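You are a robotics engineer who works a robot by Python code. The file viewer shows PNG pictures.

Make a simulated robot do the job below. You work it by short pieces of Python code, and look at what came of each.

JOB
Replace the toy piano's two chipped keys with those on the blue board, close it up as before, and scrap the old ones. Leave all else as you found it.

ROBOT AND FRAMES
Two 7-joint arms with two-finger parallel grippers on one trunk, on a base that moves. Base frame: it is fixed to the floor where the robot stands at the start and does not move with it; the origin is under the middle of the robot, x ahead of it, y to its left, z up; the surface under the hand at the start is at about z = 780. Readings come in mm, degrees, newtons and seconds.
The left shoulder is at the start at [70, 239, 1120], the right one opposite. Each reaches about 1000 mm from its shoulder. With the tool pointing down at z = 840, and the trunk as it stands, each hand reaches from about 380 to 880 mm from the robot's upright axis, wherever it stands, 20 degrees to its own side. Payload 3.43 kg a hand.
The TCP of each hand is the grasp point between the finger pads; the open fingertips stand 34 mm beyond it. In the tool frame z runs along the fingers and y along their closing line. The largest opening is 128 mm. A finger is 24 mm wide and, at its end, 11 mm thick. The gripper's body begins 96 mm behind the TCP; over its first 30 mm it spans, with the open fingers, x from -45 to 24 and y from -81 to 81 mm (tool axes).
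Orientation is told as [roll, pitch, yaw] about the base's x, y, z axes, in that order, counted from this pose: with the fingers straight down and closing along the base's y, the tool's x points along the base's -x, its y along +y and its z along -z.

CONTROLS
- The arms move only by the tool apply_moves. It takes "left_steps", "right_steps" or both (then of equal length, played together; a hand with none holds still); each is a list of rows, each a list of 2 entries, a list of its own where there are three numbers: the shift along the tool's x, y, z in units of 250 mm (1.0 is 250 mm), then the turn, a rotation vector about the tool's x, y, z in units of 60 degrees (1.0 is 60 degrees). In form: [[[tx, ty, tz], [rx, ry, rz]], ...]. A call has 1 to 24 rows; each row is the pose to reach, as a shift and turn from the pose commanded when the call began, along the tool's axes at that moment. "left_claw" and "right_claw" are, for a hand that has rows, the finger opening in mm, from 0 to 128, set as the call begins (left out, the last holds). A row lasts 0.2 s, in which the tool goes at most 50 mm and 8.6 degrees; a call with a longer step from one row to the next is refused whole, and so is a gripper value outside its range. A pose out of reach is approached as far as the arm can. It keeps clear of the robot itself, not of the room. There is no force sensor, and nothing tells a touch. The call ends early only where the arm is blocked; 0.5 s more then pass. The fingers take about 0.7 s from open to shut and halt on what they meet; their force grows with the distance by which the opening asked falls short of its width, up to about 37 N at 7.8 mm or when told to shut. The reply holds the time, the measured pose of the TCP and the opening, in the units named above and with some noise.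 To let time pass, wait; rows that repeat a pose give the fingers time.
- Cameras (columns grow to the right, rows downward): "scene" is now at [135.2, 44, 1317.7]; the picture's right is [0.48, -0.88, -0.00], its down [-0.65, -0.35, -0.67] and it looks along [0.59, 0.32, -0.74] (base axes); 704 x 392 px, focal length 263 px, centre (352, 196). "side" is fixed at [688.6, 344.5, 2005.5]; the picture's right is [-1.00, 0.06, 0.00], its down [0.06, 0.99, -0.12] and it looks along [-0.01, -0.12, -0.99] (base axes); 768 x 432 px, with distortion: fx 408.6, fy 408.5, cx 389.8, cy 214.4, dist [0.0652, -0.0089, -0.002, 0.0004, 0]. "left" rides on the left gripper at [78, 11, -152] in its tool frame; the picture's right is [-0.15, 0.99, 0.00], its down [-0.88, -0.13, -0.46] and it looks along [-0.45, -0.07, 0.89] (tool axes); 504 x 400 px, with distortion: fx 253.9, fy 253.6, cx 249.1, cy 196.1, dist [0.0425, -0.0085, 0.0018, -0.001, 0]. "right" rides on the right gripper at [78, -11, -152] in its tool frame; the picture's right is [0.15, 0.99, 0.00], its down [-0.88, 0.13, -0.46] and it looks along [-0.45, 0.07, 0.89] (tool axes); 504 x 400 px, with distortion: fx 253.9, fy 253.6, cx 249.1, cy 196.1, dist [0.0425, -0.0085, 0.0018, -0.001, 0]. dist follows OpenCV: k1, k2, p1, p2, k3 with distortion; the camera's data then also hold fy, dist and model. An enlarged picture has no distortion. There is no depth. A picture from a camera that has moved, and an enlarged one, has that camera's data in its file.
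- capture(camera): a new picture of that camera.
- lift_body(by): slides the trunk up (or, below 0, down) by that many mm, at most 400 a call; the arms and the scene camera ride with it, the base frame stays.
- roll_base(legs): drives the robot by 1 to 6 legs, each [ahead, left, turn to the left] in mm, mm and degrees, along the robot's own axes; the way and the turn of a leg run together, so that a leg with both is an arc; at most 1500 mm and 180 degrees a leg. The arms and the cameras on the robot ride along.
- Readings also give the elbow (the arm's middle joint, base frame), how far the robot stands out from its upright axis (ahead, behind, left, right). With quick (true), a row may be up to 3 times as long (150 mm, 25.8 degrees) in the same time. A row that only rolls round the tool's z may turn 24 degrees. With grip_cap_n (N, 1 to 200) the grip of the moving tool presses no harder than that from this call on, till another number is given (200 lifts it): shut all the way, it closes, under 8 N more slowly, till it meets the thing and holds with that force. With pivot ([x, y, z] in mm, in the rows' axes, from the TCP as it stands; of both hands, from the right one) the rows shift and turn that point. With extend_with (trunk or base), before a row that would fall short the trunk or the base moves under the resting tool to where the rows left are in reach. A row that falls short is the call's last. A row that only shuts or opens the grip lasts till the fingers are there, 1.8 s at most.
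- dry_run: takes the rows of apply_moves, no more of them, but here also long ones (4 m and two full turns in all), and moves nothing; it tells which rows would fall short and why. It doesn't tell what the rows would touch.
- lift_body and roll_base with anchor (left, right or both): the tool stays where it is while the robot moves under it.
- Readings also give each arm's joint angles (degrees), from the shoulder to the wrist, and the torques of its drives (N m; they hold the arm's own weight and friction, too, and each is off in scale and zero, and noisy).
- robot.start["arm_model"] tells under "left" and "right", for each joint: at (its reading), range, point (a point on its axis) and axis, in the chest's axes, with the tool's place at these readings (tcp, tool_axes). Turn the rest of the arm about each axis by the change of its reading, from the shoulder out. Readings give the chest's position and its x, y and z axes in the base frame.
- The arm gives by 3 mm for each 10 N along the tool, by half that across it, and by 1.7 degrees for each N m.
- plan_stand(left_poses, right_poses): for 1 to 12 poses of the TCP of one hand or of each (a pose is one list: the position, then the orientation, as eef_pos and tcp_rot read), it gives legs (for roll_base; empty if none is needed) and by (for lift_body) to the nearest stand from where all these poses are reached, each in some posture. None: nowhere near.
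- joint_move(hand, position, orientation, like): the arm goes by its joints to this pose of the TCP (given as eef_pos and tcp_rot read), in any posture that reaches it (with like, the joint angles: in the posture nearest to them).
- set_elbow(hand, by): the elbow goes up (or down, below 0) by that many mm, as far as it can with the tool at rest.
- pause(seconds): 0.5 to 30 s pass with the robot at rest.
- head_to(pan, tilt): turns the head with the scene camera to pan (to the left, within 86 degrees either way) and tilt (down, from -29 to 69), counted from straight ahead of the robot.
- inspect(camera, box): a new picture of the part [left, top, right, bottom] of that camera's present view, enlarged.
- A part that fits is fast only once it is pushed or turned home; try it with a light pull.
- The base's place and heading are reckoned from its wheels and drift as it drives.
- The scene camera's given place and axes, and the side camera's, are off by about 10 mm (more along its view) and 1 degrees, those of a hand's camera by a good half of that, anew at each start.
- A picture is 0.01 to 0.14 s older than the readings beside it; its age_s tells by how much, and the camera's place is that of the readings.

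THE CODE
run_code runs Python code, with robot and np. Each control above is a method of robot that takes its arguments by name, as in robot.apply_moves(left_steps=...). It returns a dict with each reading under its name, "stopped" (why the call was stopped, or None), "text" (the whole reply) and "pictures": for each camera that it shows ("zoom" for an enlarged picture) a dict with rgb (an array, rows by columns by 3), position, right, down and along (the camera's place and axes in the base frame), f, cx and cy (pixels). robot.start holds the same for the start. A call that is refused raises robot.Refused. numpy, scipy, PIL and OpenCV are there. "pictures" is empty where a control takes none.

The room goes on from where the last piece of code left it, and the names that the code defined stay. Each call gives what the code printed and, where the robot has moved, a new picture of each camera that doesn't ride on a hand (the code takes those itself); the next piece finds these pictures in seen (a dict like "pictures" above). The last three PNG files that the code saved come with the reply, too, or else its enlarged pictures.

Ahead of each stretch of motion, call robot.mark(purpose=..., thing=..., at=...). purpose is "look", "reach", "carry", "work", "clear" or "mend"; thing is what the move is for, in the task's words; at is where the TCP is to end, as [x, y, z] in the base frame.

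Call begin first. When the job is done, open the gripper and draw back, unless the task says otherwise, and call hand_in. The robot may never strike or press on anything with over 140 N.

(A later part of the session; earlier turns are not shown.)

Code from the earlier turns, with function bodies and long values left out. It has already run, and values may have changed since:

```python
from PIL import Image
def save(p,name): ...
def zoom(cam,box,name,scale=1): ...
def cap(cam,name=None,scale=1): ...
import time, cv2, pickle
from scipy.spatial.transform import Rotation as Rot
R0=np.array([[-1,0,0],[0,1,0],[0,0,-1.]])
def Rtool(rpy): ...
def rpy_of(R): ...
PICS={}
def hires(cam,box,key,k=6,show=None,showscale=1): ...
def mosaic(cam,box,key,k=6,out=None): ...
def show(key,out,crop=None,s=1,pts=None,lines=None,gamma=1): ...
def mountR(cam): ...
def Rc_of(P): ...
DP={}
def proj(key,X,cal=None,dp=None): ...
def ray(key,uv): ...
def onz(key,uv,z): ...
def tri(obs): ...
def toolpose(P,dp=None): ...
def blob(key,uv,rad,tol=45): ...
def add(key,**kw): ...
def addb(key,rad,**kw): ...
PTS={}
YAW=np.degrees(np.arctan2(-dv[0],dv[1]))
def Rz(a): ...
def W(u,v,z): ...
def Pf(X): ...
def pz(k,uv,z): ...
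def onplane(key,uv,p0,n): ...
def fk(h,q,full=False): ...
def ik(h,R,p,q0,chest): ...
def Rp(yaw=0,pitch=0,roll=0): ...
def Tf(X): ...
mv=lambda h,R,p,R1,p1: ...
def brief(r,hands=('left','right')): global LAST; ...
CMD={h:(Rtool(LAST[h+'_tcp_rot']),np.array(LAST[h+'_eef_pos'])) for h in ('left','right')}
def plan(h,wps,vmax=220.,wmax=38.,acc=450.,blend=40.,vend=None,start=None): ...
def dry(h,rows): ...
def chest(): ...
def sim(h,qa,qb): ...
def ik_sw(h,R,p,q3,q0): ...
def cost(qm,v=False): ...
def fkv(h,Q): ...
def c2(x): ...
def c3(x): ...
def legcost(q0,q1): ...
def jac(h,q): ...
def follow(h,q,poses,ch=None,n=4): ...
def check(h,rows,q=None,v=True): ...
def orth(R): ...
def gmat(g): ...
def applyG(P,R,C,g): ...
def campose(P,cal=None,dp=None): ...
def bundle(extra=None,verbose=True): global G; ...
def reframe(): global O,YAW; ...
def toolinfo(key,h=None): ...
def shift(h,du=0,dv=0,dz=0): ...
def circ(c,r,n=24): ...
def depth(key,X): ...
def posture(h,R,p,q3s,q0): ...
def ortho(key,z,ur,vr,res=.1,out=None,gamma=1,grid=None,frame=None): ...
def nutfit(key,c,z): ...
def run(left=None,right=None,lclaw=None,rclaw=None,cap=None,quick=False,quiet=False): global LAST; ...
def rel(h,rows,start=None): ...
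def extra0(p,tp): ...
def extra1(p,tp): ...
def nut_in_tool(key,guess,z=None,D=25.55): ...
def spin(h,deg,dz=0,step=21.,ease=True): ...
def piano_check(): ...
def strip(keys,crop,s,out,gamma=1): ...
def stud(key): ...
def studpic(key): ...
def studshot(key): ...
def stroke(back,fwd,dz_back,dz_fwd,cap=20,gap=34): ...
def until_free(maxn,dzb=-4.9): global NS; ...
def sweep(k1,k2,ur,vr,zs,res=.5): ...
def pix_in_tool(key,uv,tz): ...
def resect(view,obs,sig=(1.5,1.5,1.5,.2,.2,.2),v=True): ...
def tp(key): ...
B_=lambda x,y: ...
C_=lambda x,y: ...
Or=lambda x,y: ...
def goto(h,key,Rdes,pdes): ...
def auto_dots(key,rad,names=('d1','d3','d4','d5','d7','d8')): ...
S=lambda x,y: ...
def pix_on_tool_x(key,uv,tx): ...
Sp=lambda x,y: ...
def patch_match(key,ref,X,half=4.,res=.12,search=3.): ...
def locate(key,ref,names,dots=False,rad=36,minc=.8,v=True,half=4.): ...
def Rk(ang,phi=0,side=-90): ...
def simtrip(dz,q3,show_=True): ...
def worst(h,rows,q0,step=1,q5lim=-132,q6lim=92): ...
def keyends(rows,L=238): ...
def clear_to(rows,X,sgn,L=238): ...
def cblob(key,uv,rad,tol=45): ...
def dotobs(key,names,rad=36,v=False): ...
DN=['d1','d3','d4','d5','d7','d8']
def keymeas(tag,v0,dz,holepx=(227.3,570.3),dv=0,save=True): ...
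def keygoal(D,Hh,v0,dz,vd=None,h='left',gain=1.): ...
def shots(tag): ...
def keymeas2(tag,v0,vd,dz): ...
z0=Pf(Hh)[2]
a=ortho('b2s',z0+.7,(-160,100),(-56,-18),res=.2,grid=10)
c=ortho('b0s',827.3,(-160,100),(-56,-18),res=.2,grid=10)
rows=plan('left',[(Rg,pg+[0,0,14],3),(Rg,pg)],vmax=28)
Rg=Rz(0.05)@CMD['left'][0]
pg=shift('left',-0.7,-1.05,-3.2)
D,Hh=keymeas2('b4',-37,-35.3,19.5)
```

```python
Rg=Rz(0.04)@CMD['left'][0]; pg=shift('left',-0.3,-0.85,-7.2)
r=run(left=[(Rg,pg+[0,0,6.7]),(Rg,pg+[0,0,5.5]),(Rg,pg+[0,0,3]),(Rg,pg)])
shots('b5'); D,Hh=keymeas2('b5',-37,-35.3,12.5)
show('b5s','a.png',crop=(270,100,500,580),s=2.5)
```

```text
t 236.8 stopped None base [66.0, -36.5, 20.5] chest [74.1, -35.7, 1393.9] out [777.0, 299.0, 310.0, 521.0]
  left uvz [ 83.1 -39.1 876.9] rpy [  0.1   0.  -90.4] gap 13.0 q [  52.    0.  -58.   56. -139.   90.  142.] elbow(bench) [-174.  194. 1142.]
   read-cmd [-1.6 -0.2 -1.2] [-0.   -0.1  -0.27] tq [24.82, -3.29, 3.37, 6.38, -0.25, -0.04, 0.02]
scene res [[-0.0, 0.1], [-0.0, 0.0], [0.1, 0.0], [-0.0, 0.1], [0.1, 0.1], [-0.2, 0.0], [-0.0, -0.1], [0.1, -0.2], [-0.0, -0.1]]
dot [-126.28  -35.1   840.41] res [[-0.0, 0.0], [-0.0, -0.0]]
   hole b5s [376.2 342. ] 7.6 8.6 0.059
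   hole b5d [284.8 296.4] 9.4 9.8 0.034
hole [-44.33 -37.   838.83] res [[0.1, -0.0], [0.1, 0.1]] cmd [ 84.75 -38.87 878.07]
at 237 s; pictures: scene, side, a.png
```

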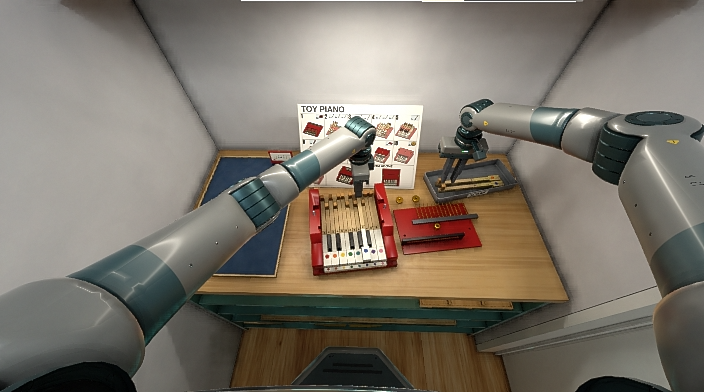

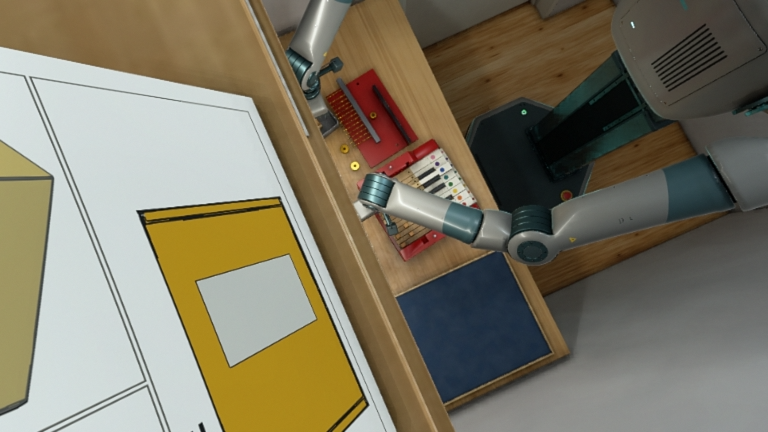

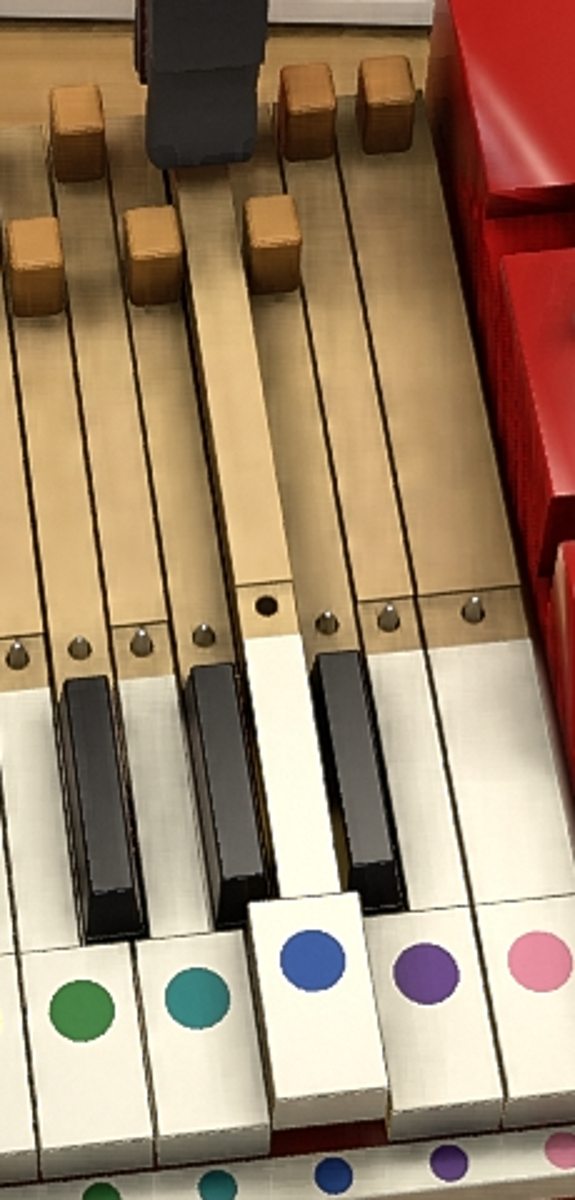

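```python
pg=shift('left',-0.5,0,-12.4)
r=run(left=plan('left',[(CMD['left'][0],pg)],vmax=14))
shots('b6')
try: D,Hh=keymeas2('b6',-37,-35.3,0)
except Exception as e: print(e)
show('b6s','a.png',s=1.7); show('b6','b.png',crop=(0,330,800,760),s=1.8)
```

```text
t 238.2 stopped None base [66.0, -36.5, 20.5] chest [73.9, -35.5, 1393.9] out [777.0, 299.0, 309.0, 521.0]
  left uvz [ 81.7 -39.2 866.5] rpy [  0.    0.3 -90.4] gap 13.0 q [  51.   -0.  -58.   54. -139.   88.  142.] elbow(bench) [-177.  193. 1141.]
   read-cmd [-2.5 -0.3  0.8] [ 0.3  -0.   -0.27] tq [24.86, -3.99, 3.21, 7.06, 0.03, -0.44, 0.31]
scene res [[-0.3, -0.1], [0.0, 0.1], [-0.1, 0.0], [0.1, 0.0], [0.1, 0.1], [0.1, 0.0], [-0.1, 0.0], [0.1, -0.1], [0.1, -0.1]]
dot [-128.06  -35.6   829.54] res [[0.0, -0.0], [0.0, 0.0]]
   hole b6s [378.2 362.5] 29.7 47.7 0.846
   hole b6d [285.5 298. ] 9.2 10.1 0.541
at 238 s; pictures: scene, side, a.png, b.png
```

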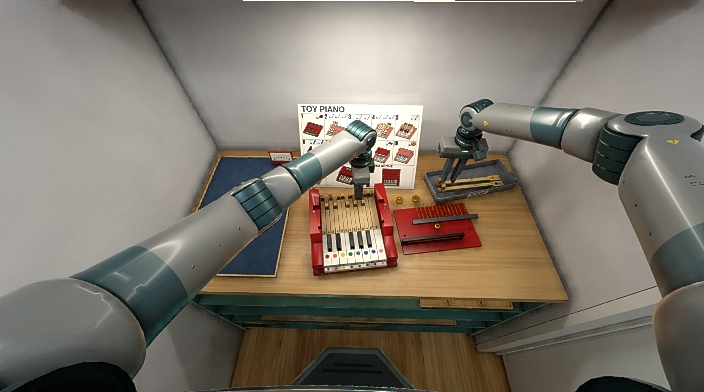

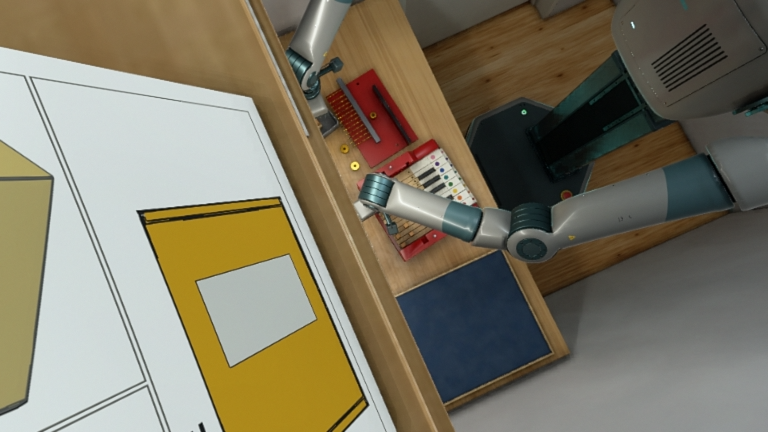

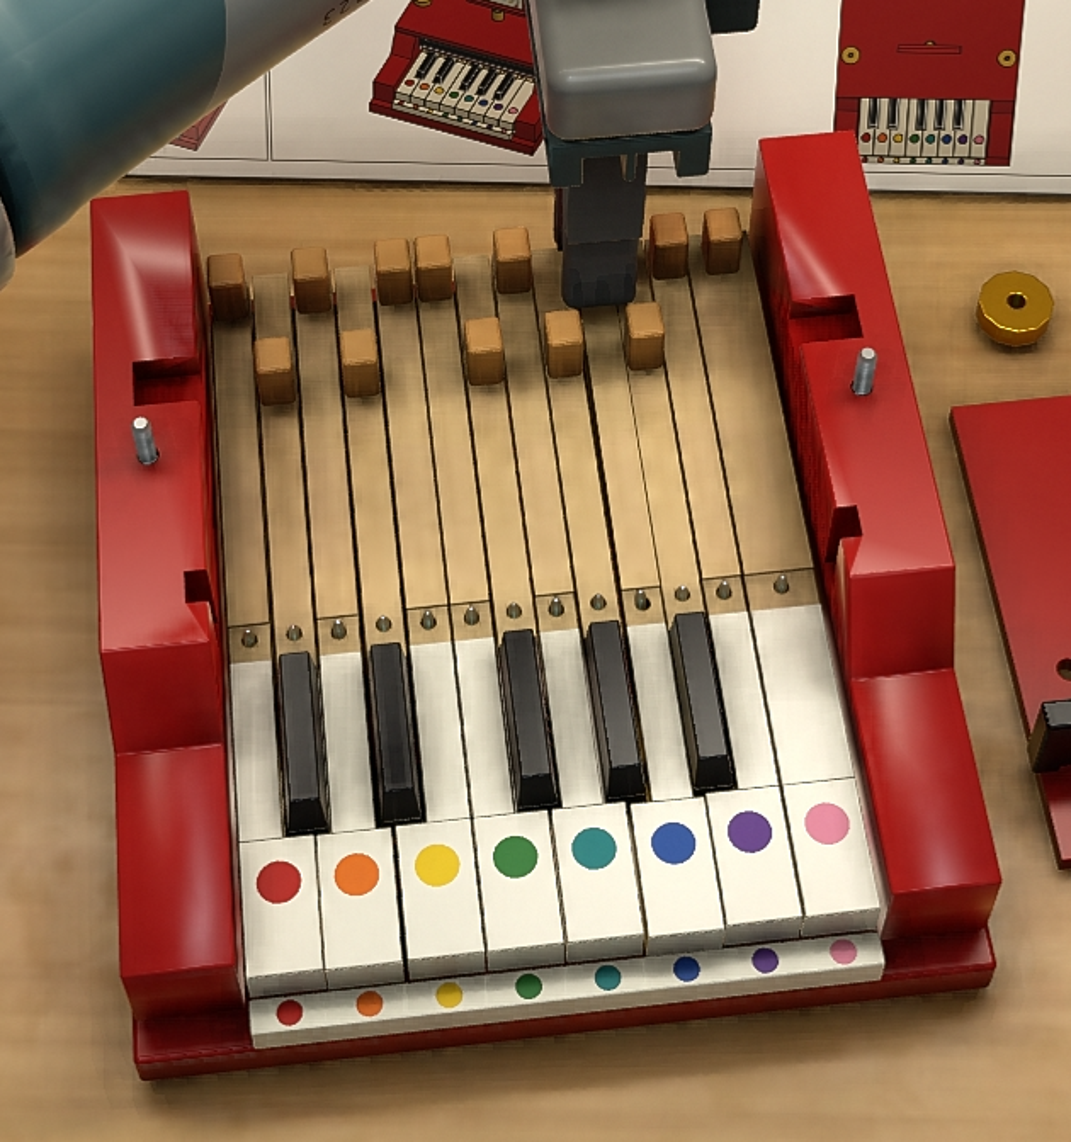

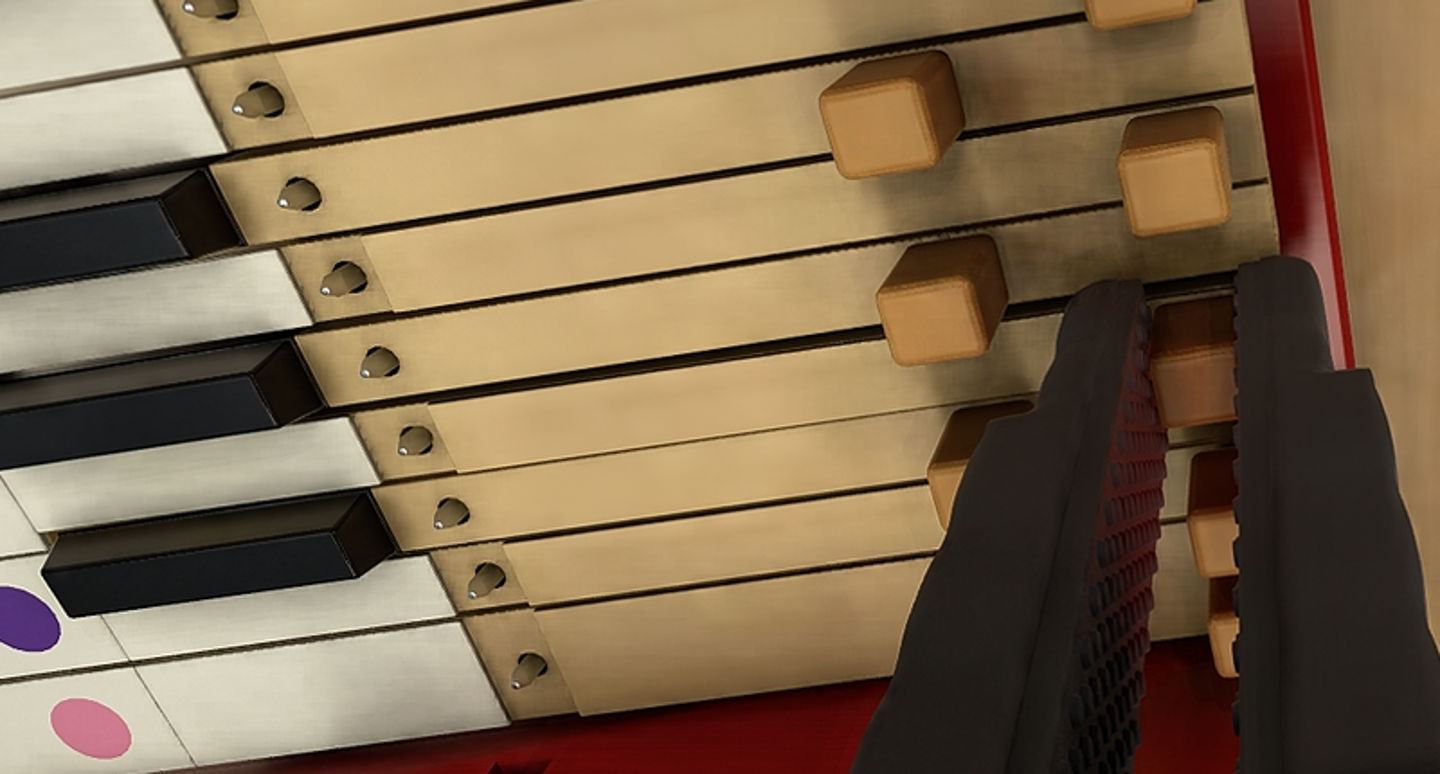

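```python
pg=shift('left',1.0,0.7,-0.7)
r=run(left=[(Rz(0.08)@CMD['left'][0],pg)])
shots('b7')
try: D,Hh=keymeas2('b7',-37,-35.3,0)
except Exception as e: print(e)
show('b7s','a.png',crop=(270,100,500,580),s=2.5); show('b7','b.png',crop=(0,330,800,760),s=1.8)
```

```text
t 238.7 stopped None base [66.0, -36.5, 20.5] chest [73.3, -36.0, 1394.4] out [777.0, 299.0, 309.0, 521.0]
  left uvz [ 82.1 -39.2 866. ] rpy [ -0.1   0.3 -90.4] gap 13.0 q [  51.   -0.  -58.   54. -139.   88.  142.] elbow(bench) [-176.  192. 1142.]
   read-cmd [-3.2 -1.   1. ] [ 0.3   0.1  -0.35] tq [25.6, -4.19, 3.17, 6.31, -0.24, -0.94, 0.31]
scene res [[-0.3, -0.0], [-0.0, 0.1], [-0.1, 0.1], [0.0, 0.1], [0.2, 0.1], [0.1, 0.0], [-0.1, -0.1], [-0.0, -0.1], [0.2, -0.1]]
dot [-127.66  -35.61  829.15] res [[-0.0, 0.0], [-0.0, -0.0]]
   hole b7s [377.5 361.3] 29.6 47.6 0.874
   hole b7d [284.8 298.5] 10.5 10.9 0.059
hole [-45.59 -37.53 827.5 ] res [[-0.0, 0.0]] cmd [ 85.25 -38.17 864.97]
at 239 s; pictures: scene, side, a.png, b.png
```

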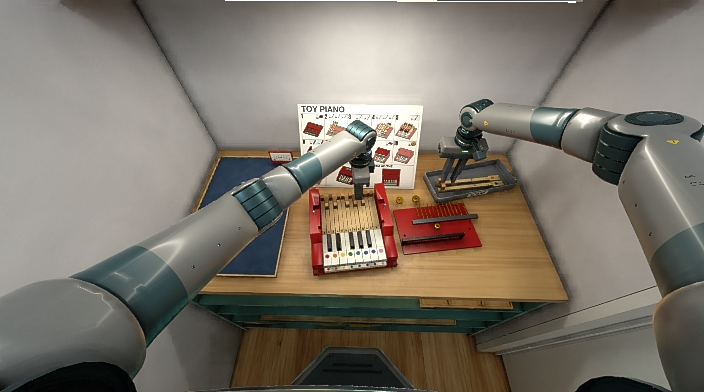

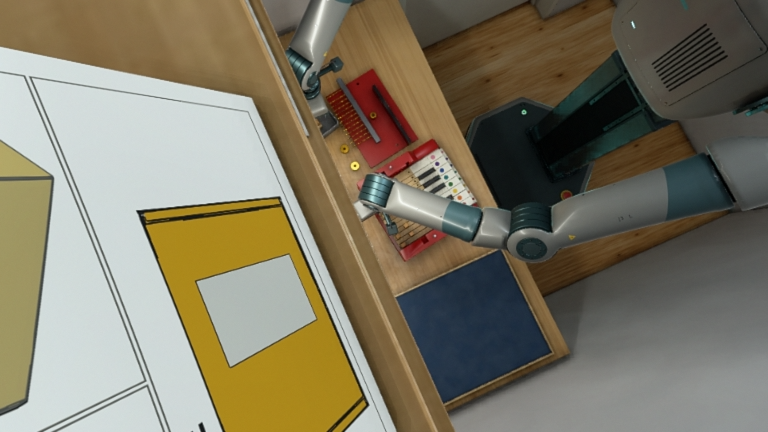

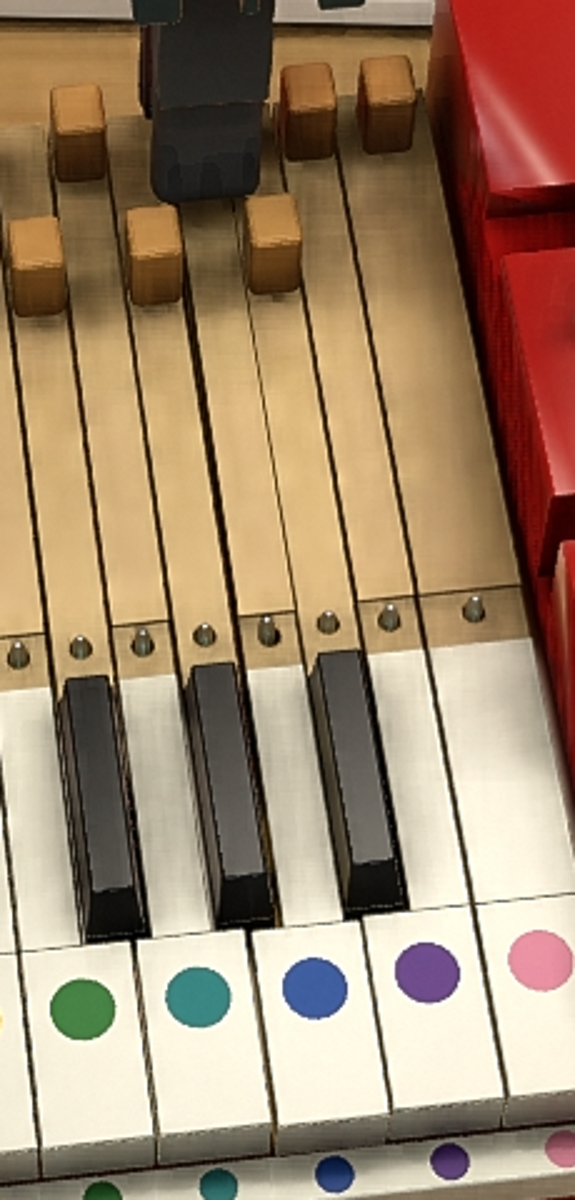

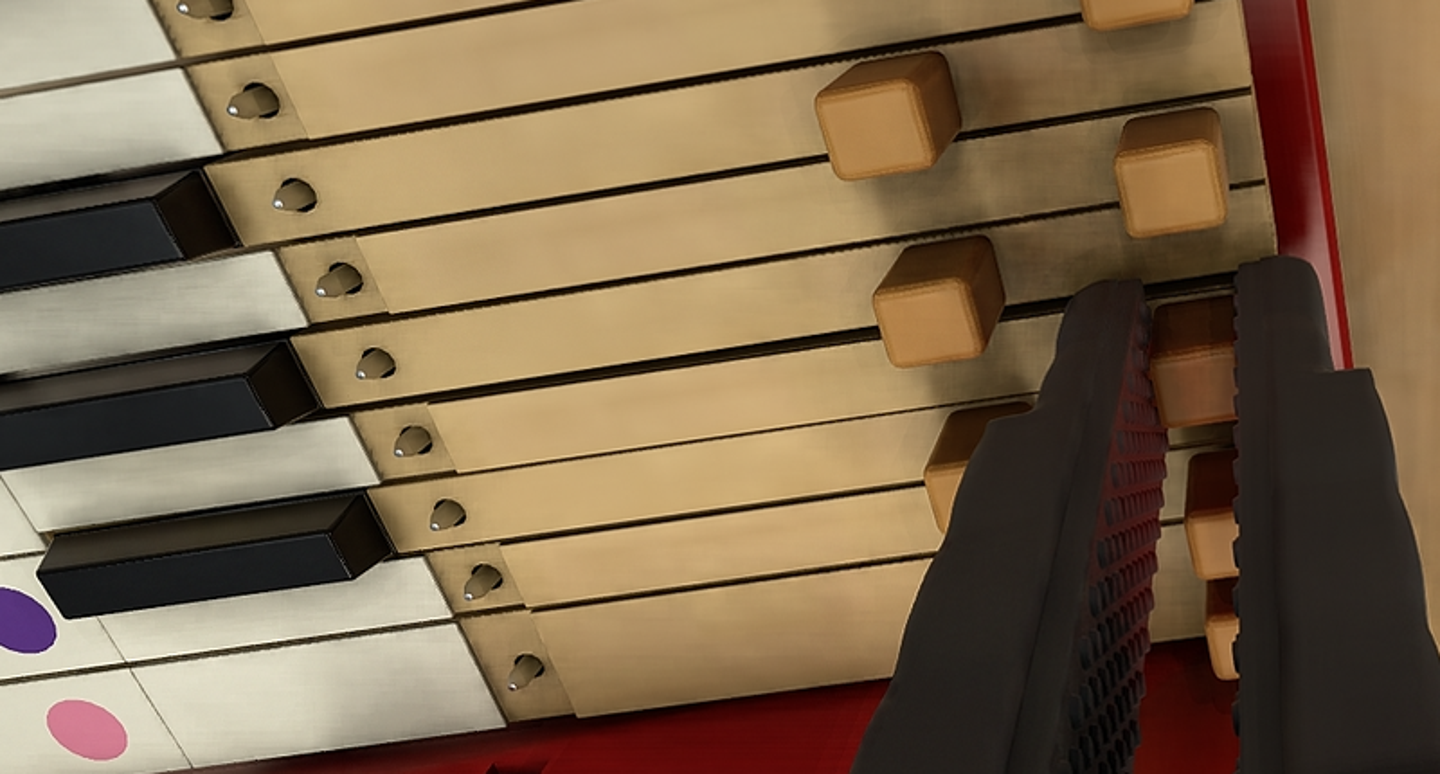

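```python
robot.mark(purpose='clear',thing='new blue key',at=W(257,244,918).round().tolist())
r=run(left=[CMD['left']],lclaw=22)
shots('b8')
try: D,Hh=keymeas2('b8',-37,-35.3,0)
except Exception as e: print(e)
mosaic('scene',[385,180,500,262],'p0s',k=6); DP['p0s']=DP['b8s'].copy()
P=mosaic('side',[320,55,425,180],'p0d',k=6); P['view']='sd'
show('p0s','a.png',s=2); show('p0d','b.png',s=1.6); show('fall2','c.png')
```

```text
t 239.4 stopped None base [66.0, -36.5, 20.5] chest [74.4, -36.3, 1394.6] out [777.0, 299.0, 309.0, 521.0]
  left uvz [ 83.2 -40.4 864.8] rpy [ -0.1   0.4 -90.4] gap 22.1 q [  51.   -1.  -58.   54. -139.   88.  141.] elbow(bench) [-176.  192. 1142.]
   read-cmd [-2.  -2.2 -0.2] [ 0.4   0.1  -0.35] tq [25.44, -3.41, 2.09, 6.35, -0.38, 0.02, 0.08]
scene res [[-0.3, -0.0], [-0.0, 0.1], [-0.0, 0.0], [0.1, 0.0], [0.1, 0.1], [0.1, 0.1], [-0.1, -0.1], [-0.1, -0.1], [0.2, -0.1]]
dot [-127.52  -35.47  828.87] res [[-0.0, 0.0], [-0.0, -0.0]]
   hole b8s [377.9 359.6] 26.3 47.5 0.956
   hole b8d [284.9 299.8] 12.3 13.8 0.267
at 239 s; pictures: scene, side, a.png, b.png, c.png
```

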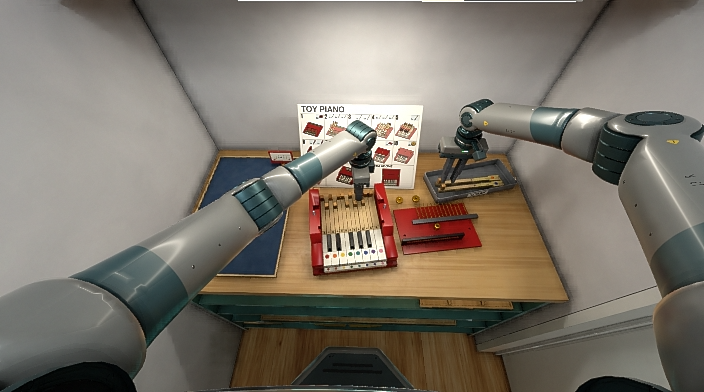

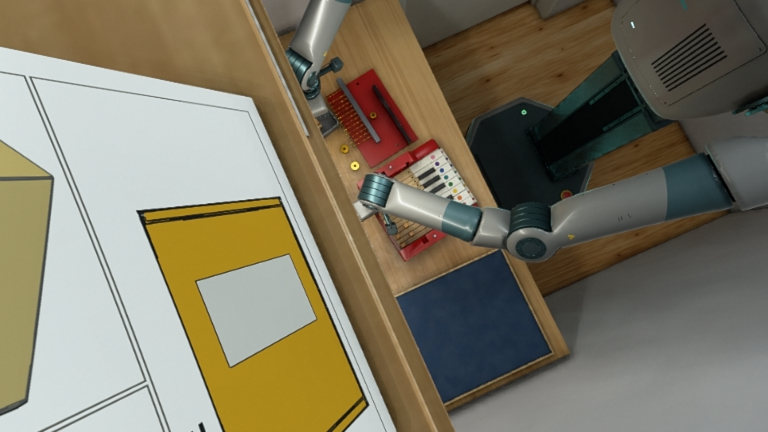

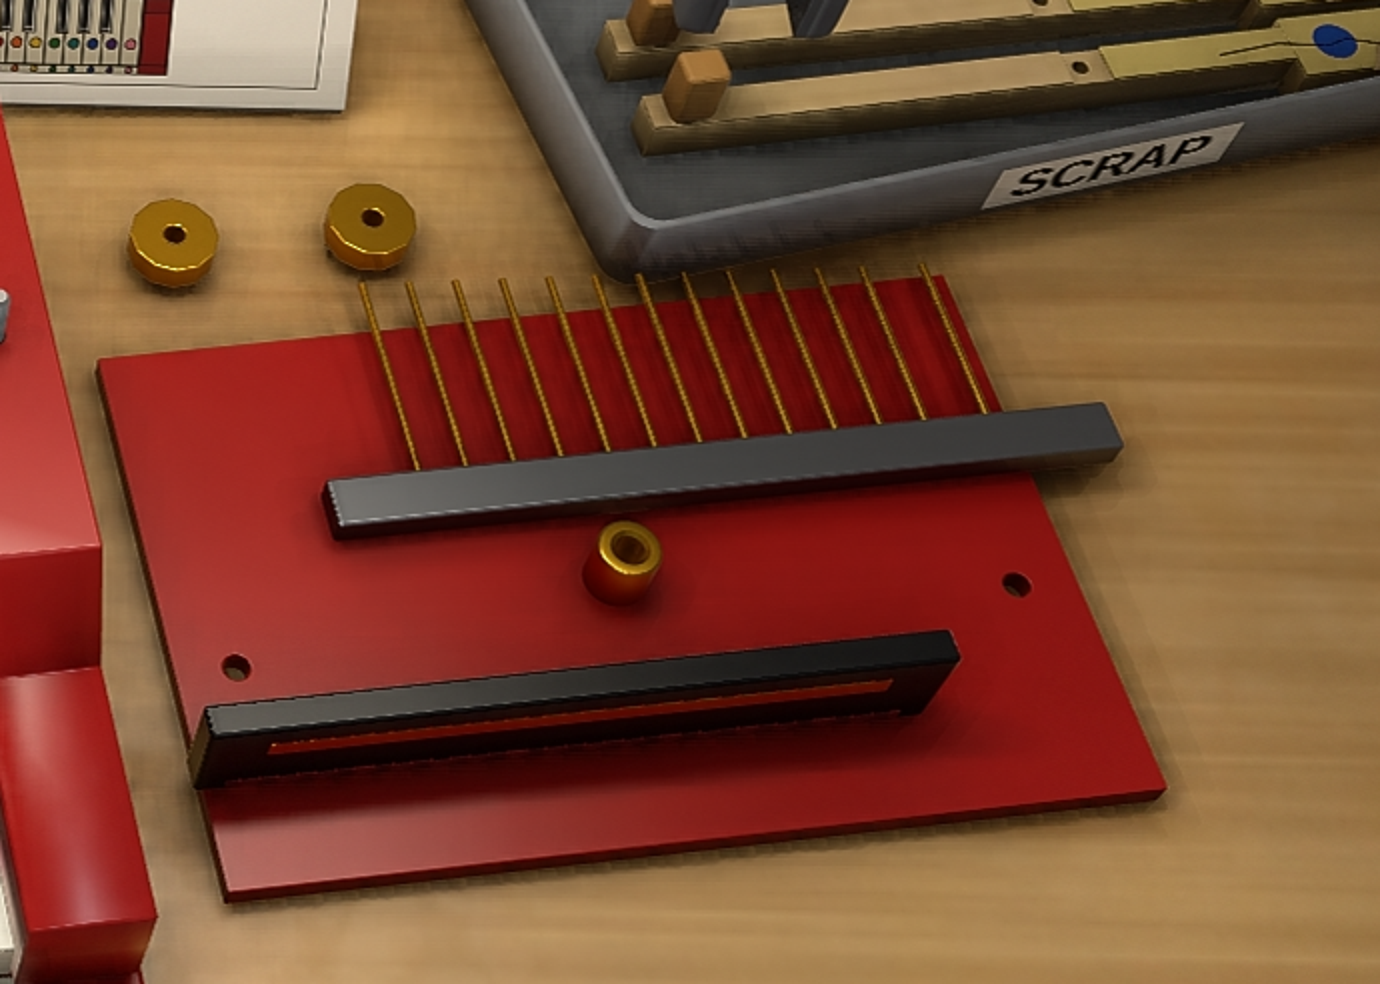

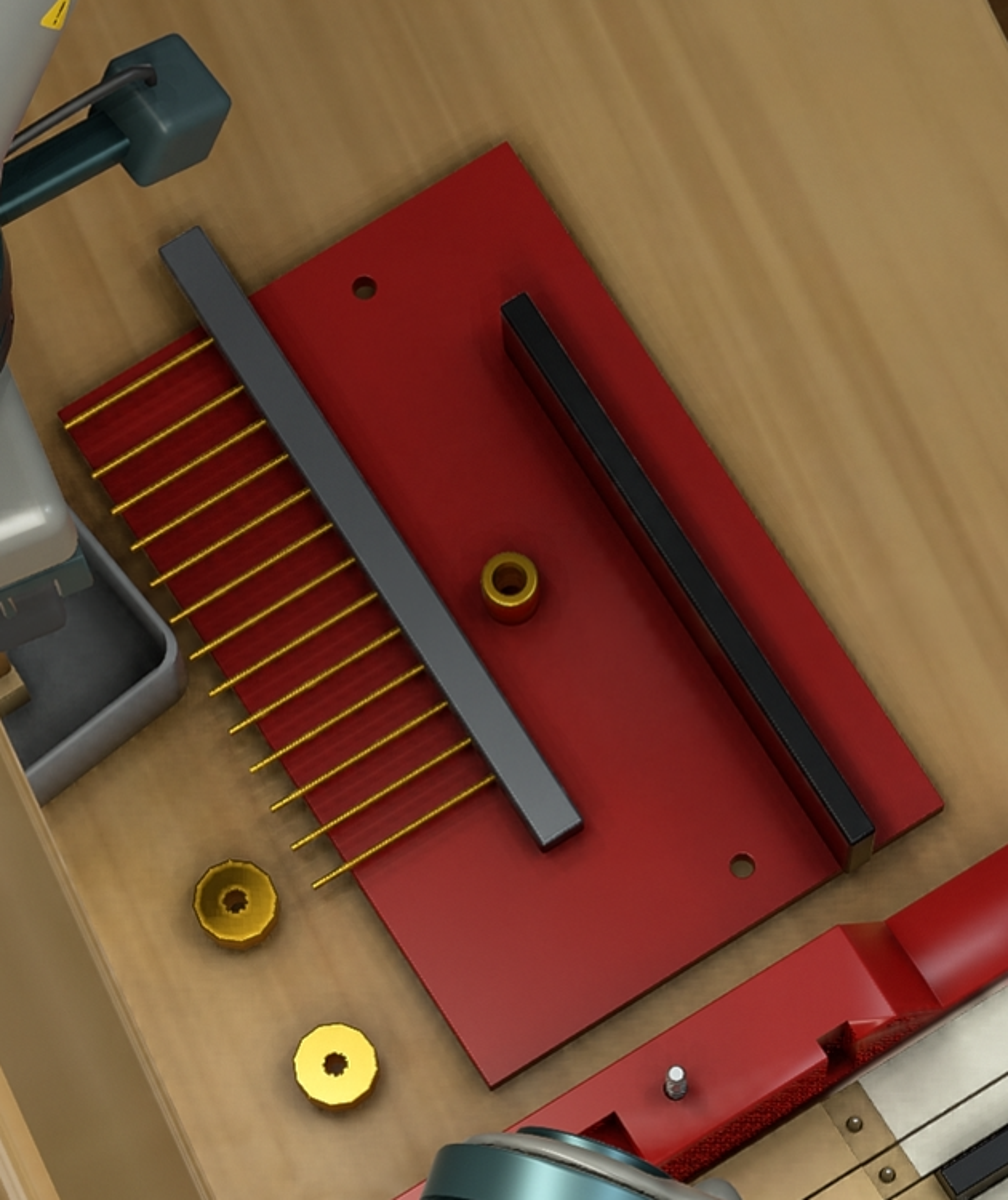

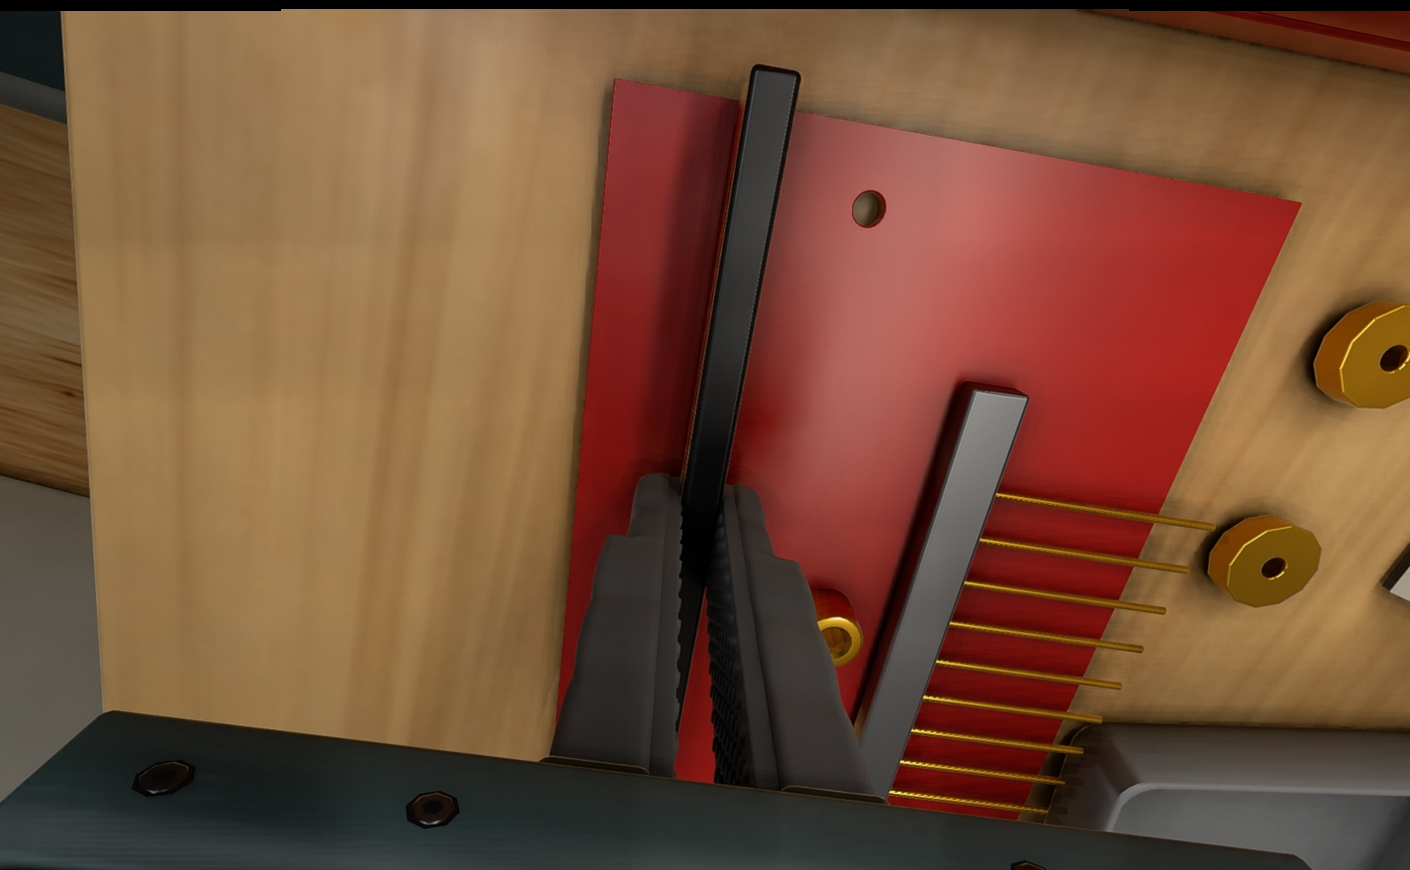

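```python
def t2(a,b): 
    f=lambda q,s:((q[0]+.5)/s-.5,(q[1]+.5)/s-.5)
    return Pf(tri([('p0s',f(a,2)),('p0d',f(b,1.6))]))
F=np.array([t2((207,707),(851,843)),t2((212,733),(874,830)),t2((949,631),(502,305)),t2((959,656),(526,292))]); print(F.round(1),F.mean(0).round(1))
Cb=np.array([t2((329,482),(541,846)),t2((339,526),(581,822)),t2((1104,403),(160,247)),t2((1122,446),(197,226))]); print(Cb.round(1),Cb.mean(0).round(1))
print('boss',t2((630,546),(510,579)).round(1),'holes',t2((236,667),(742,865)).round(1),t2((1016,584),(364,288)).round(1))
print('nuts',t2((174,233),(336,1064)).round(1),t2((372,217),(235,901)).round(1))
for k in ['fall0','fall1','fall2','comb0','comb2','lid0']:
    Rt,pt=toolpose(PICS[k]); print(k,Pf(pt).round(1),Rot.from_matrix(Rz(-YAW)@Rt@R0.T).as_euler('xyz',degrees=True).round(2), PICS[k]['rgb'].shape)
Rc,pc=chest()
L=plan('left',[(CMD['left'][0],shift('left',0,0,62),22,150),(Rp(200),W(95,90,955),50),(Rp(90),W(130,215,965),50),(Rp(-8,30),W(240,246,945),30),(Rp(-8,30),W(257.2,243.8,918))],wmax=42)
print(len(L)); ok,Q,E=check('left',L); dry('left',L); worst('left',L,LAST['left_joint angles'],step=4,q5lim=-134,q6lim=94)
```

```text
[[ -92.2 -157.4  822.7]
 [-100.2 -156.8  823.6]
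 [ -92.8 -359.8  822.9]
 [-101.  -358.9  824.5]] [ -96.6 -258.2  823.4]
[[ -14.7 -214.2  797.2]
 [ -29.3 -213.6  797.6]
 [ -15.7 -443.1  799.7]
 [ -29.5 -443.4  798.3]] [ -22.3 -328.6  798.2]
boss [ -50.5 -288.7  808.5] holes [ -65.8 -176.8  790. ] [ -65.  -401.3  789.6]
nuts [  76.2 -189.3  796.4] [  75.5 -250.5  795.9]
fall0 [-47.9   0.3 885.2] [  0.09  -0.04 -90.1 ] (870, 1410, 3)
fall1 [-46.2   0.7 927.2] [  0.05  -0.07 -90.09] (870, 1410, 3)
fall2 [ -97.6 -259.5  839.9] [ -0.11  -0.03 -90.1 ] (870, 1410, 3)
comb0 [ 27.1  -0.1 899.6] [  0.2    0.05 -90.11] (870, 1410, 3)
comb2 [ -23.3 -329.   830.8] [ -0.13  -0.16 -90.15] (870, 1410, 3)
lid0 [ 15.6   2.6 912.3] [-0.12  0.11  0.06] (900, 1512, 3)
38
left 38 rows; end q [  68.   33.  -94.   65. -124.   45. -132.] margins [100.  22.  53.  51.  26.  20.  30.] elbow b 187.0 447.0 zmin 1145.0 end elbow [-170.  427. 1254.]
left 24 every row is in reach
[ 85. -38. 874.] eq [ -65. -132.   85.  196.    0.  144.] max b 210.0
[ 88.  -2. 935.] eq [ -65. -127.   93.  250.    0.  128.] max b 268.0
[ 93.  59. 948.] eq [ -65. -124.   94.  309.    0.   94.] max b 326.0
[100. 109. 957.] eq [ -65. -121.   93.  350.    0.   58.] max b 367.0
[111. 147. 960.] eq [ -65. -120.   92.  376.    0.   22.] max b 392.0
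[122. 185. 963.] eq [ -65. -118.   91.  400.    0.  -15.] max b 414.0
[139. 216. 963.] eq [ -60. -123.   93.  405.    0.  -52.] max b 425.0
[175. 228. 957.] eq [ -60. -134.   87.  405.    0.  -83.] max b 425.0
[211. 238. 950.] eq [ -75. -132.   69.  433.    0. -108.] max b 438.0
[252. 244. 926.] eq [ -75. -132.   54.  429.    0. -139.] max b 434.0
at 239 s; pictures: scene, side
```

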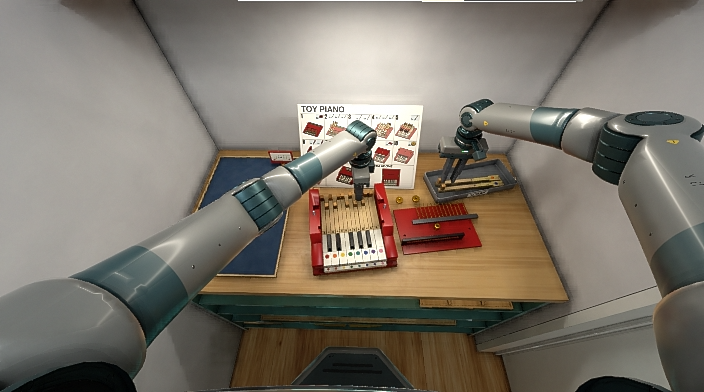

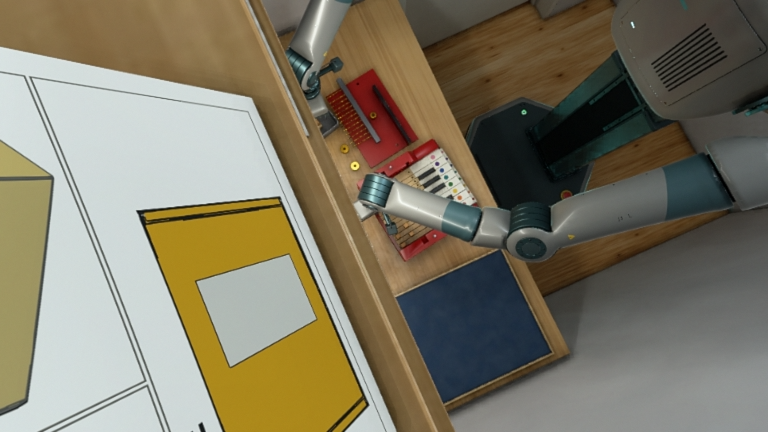

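```python
L=plan('left',[(CMD['left'][0],shift('left',0,0,62),22,150),(Rp(200),W(95,90,955),50),(Rp(90),W(130,215,965),50),(Rp(-8,30),W(240,246,947))],wmax=42)
Rr=plan('right',[(Rp(-85),W(-92,-262,900),30),(Rp(-90.1),W(-95.5,-259.5,868),8),(Rp(-90.1),W(-95.5,-259.5,836.5),0,60)])
print(len(L),len(Rr)); okL=check('left',L)[0]; okR=check('right',Rr)[0]; dry('right',Rr); assert okL and okR
Rr=[CMD['right']]*(len(L)-len(Rr))+Rr
robot.mark(purpose='reach',thing='fallboard (parked on the lid)',at=W(-96.5,-258.2,839).round().tolist())
r=run(left=L,right=Rr)
mosaic('right',[20,0,490,290],'f0',k=3,out='a.png'); Rt,pt=tp('f0')
mosaic('scene',[300,170,405,282],'f0s',k=6); show('f0s','b.png',s=1.7)
```

```text
37 15
left 37 rows; end q [  70.   37.  -94.   74. -126.   49. -128.] margins [100.  22.  53.  51.  26.  20.  30.] elbow b 187.0 450.0 zmin 1145.0 end elbow [-179.  450. 1270.]
right 15 rows; end q [  67.   41. -109.   97. -114.   60.  -32.] margins [93. 55. 38. 42. 50. 51. 28.] elbow b -532.0 -459.0 zmin 1252.0 end elbow [-204. -517. 1252.]
right 15 every row is in reach
t 248.5 stopped None base [66.0, -36.5, 20.5] chest [73.7, -34.7, 1396.1] out [819.0, 299.0, 549.0, 582.0]
  left uvz [238.3 244.2 946.5] rpy [  0.1 -29.9  -8. ] gap 22.1 q [  70.   37.  -94.   75. -127.   49. -127.] elbow(bench) [-181.  454. 1273.]
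  right uvz [ -93.9 -257.2  837.8] rpy [  0.1   0.2 -90.1] gap 20.7 q [  67.   42. -108.   98. -115.   60.  -32.] elbow(bench) [-208. -518. 1252.]
   read-cmd [-1.7 -1.8 -0.5] [0.1  0.09 0.09] tq [26.3, 3.84, 4.9, 1.4, -0.55, -0.38, -0.01]
   read-cmd [1.6 2.3 1.3] [ 0.2  -0.1   0.04] tq [23.07, 4.21, 7.54, 3.08, -0.05, -0.15, 0.15]
tool [ -96.72 -257.67  838.19] [  0.09   0.02 -90.01] cmd [ -95.5 -259.5  836.5]
at 249 s; pictures: scene, side, a.png, b.png
```

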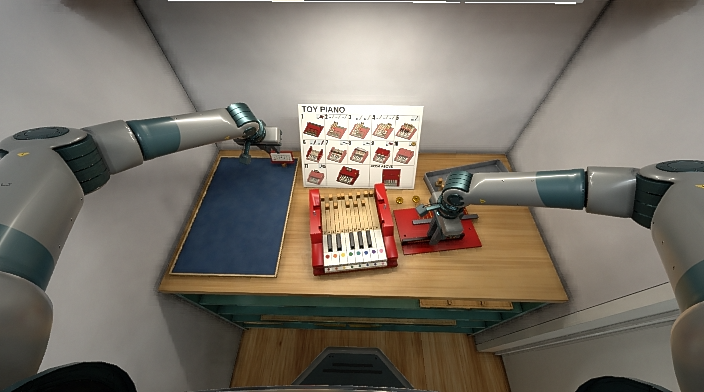

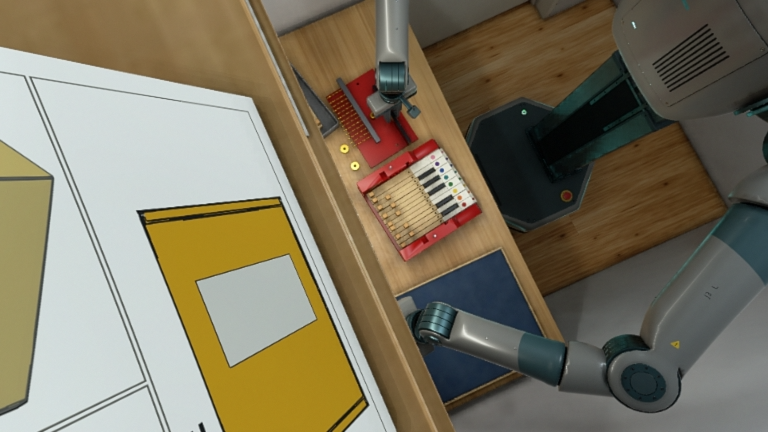

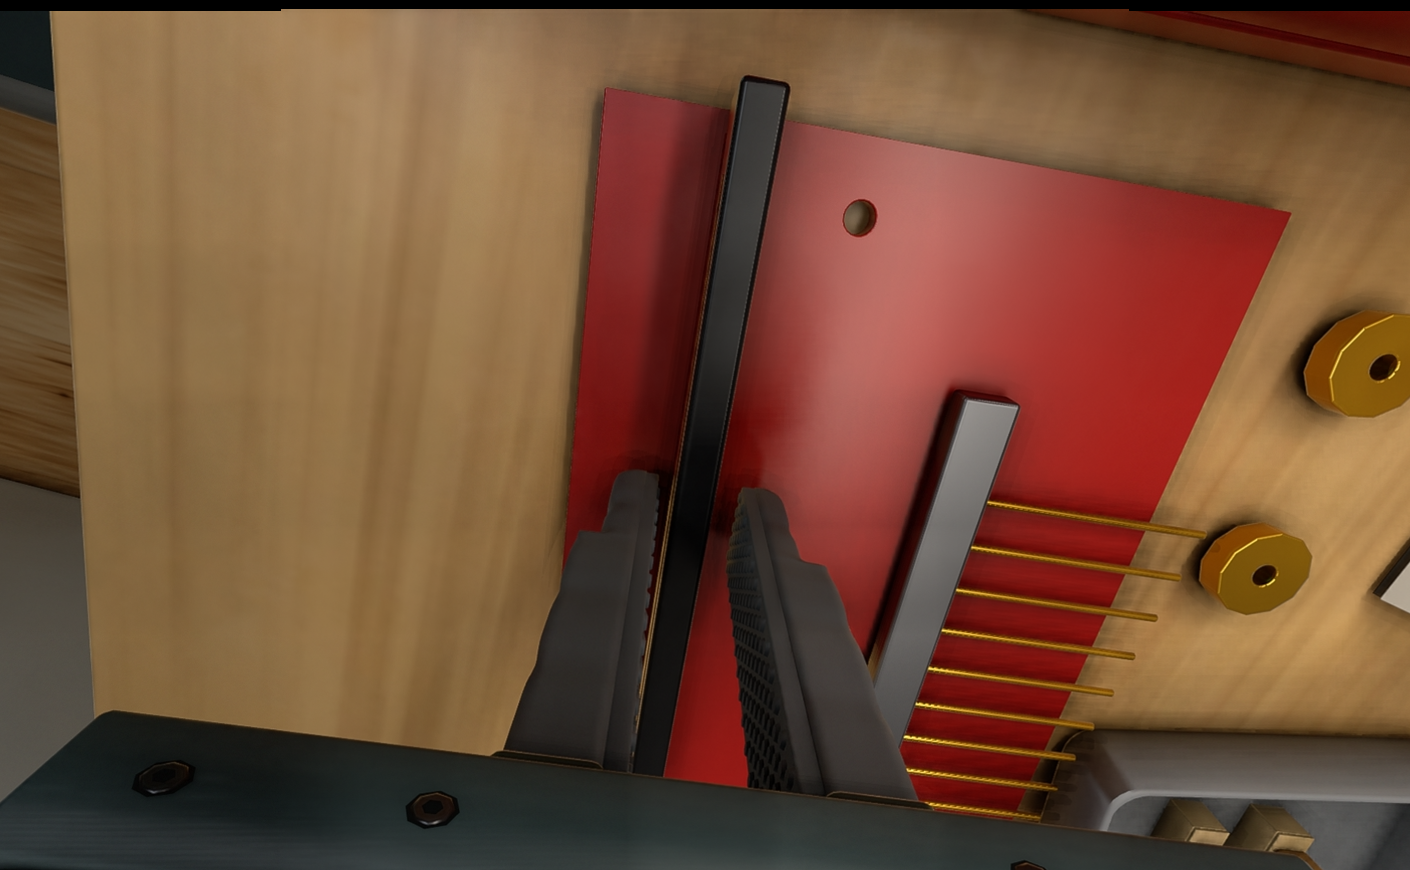

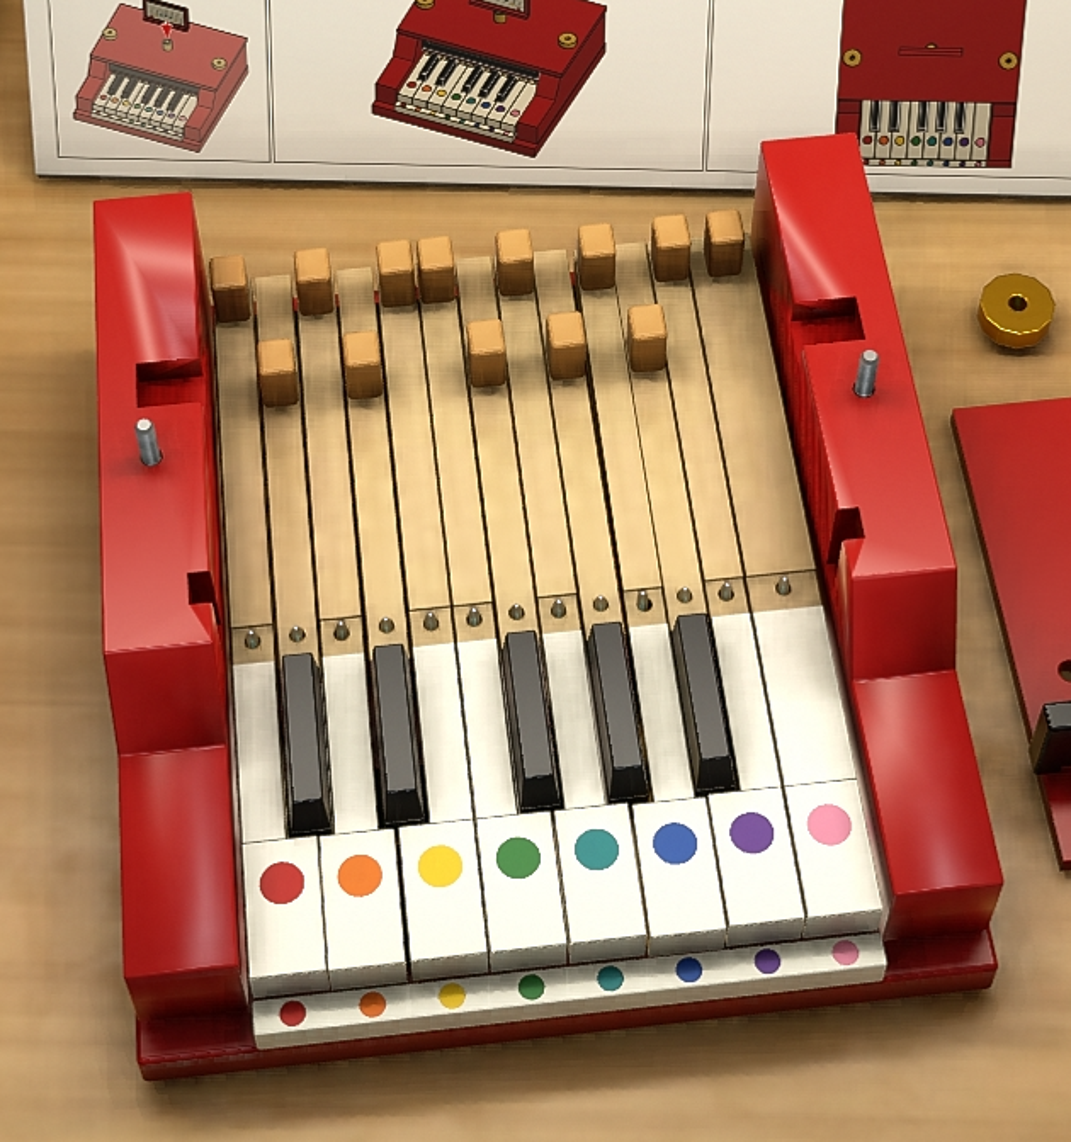

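```python
P=mosaic('side',[352,135,490,265],'sd12',k=6); P['view']='sd'
a=ortho('sd12',827.5,(-160,105),(-100,100),res=.25,grid=20); b=ortho('sd8',827.5,(-160,105),(-100,100),res=.25,grid=20)
Image.fromarray(np.hstack([a,b])).save('a.png')
PTS['d2']=W(-126.8,58.6,829); PTS['d6']=W(-126.8,-35.3,829)
for k in ('sd8','sd12'):
    print(k,[(Pf(onz(k,o[2],829))[:2]).round(2).tolist() for o in dotobs(k,['d1','d2','d3','d4','d5','d6','d7','d8'])])
```

```text
sd8 [[-127.08, 82.21], [-127.01, 35.11], [-127.01, 11.69], [-126.99, -11.87], [-126.96, -58.82], [-126.97, -82.37]]
sd12 [[-127.1, 82.21], [-127.34, 59.09], [-127.05, 35.11], [-127.04, 11.69], [-127.0, -11.88], [-127.72, -35.48], [-126.98, -58.83], [-126.99, -82.38]]
at 249 s; pictures: a.png
```

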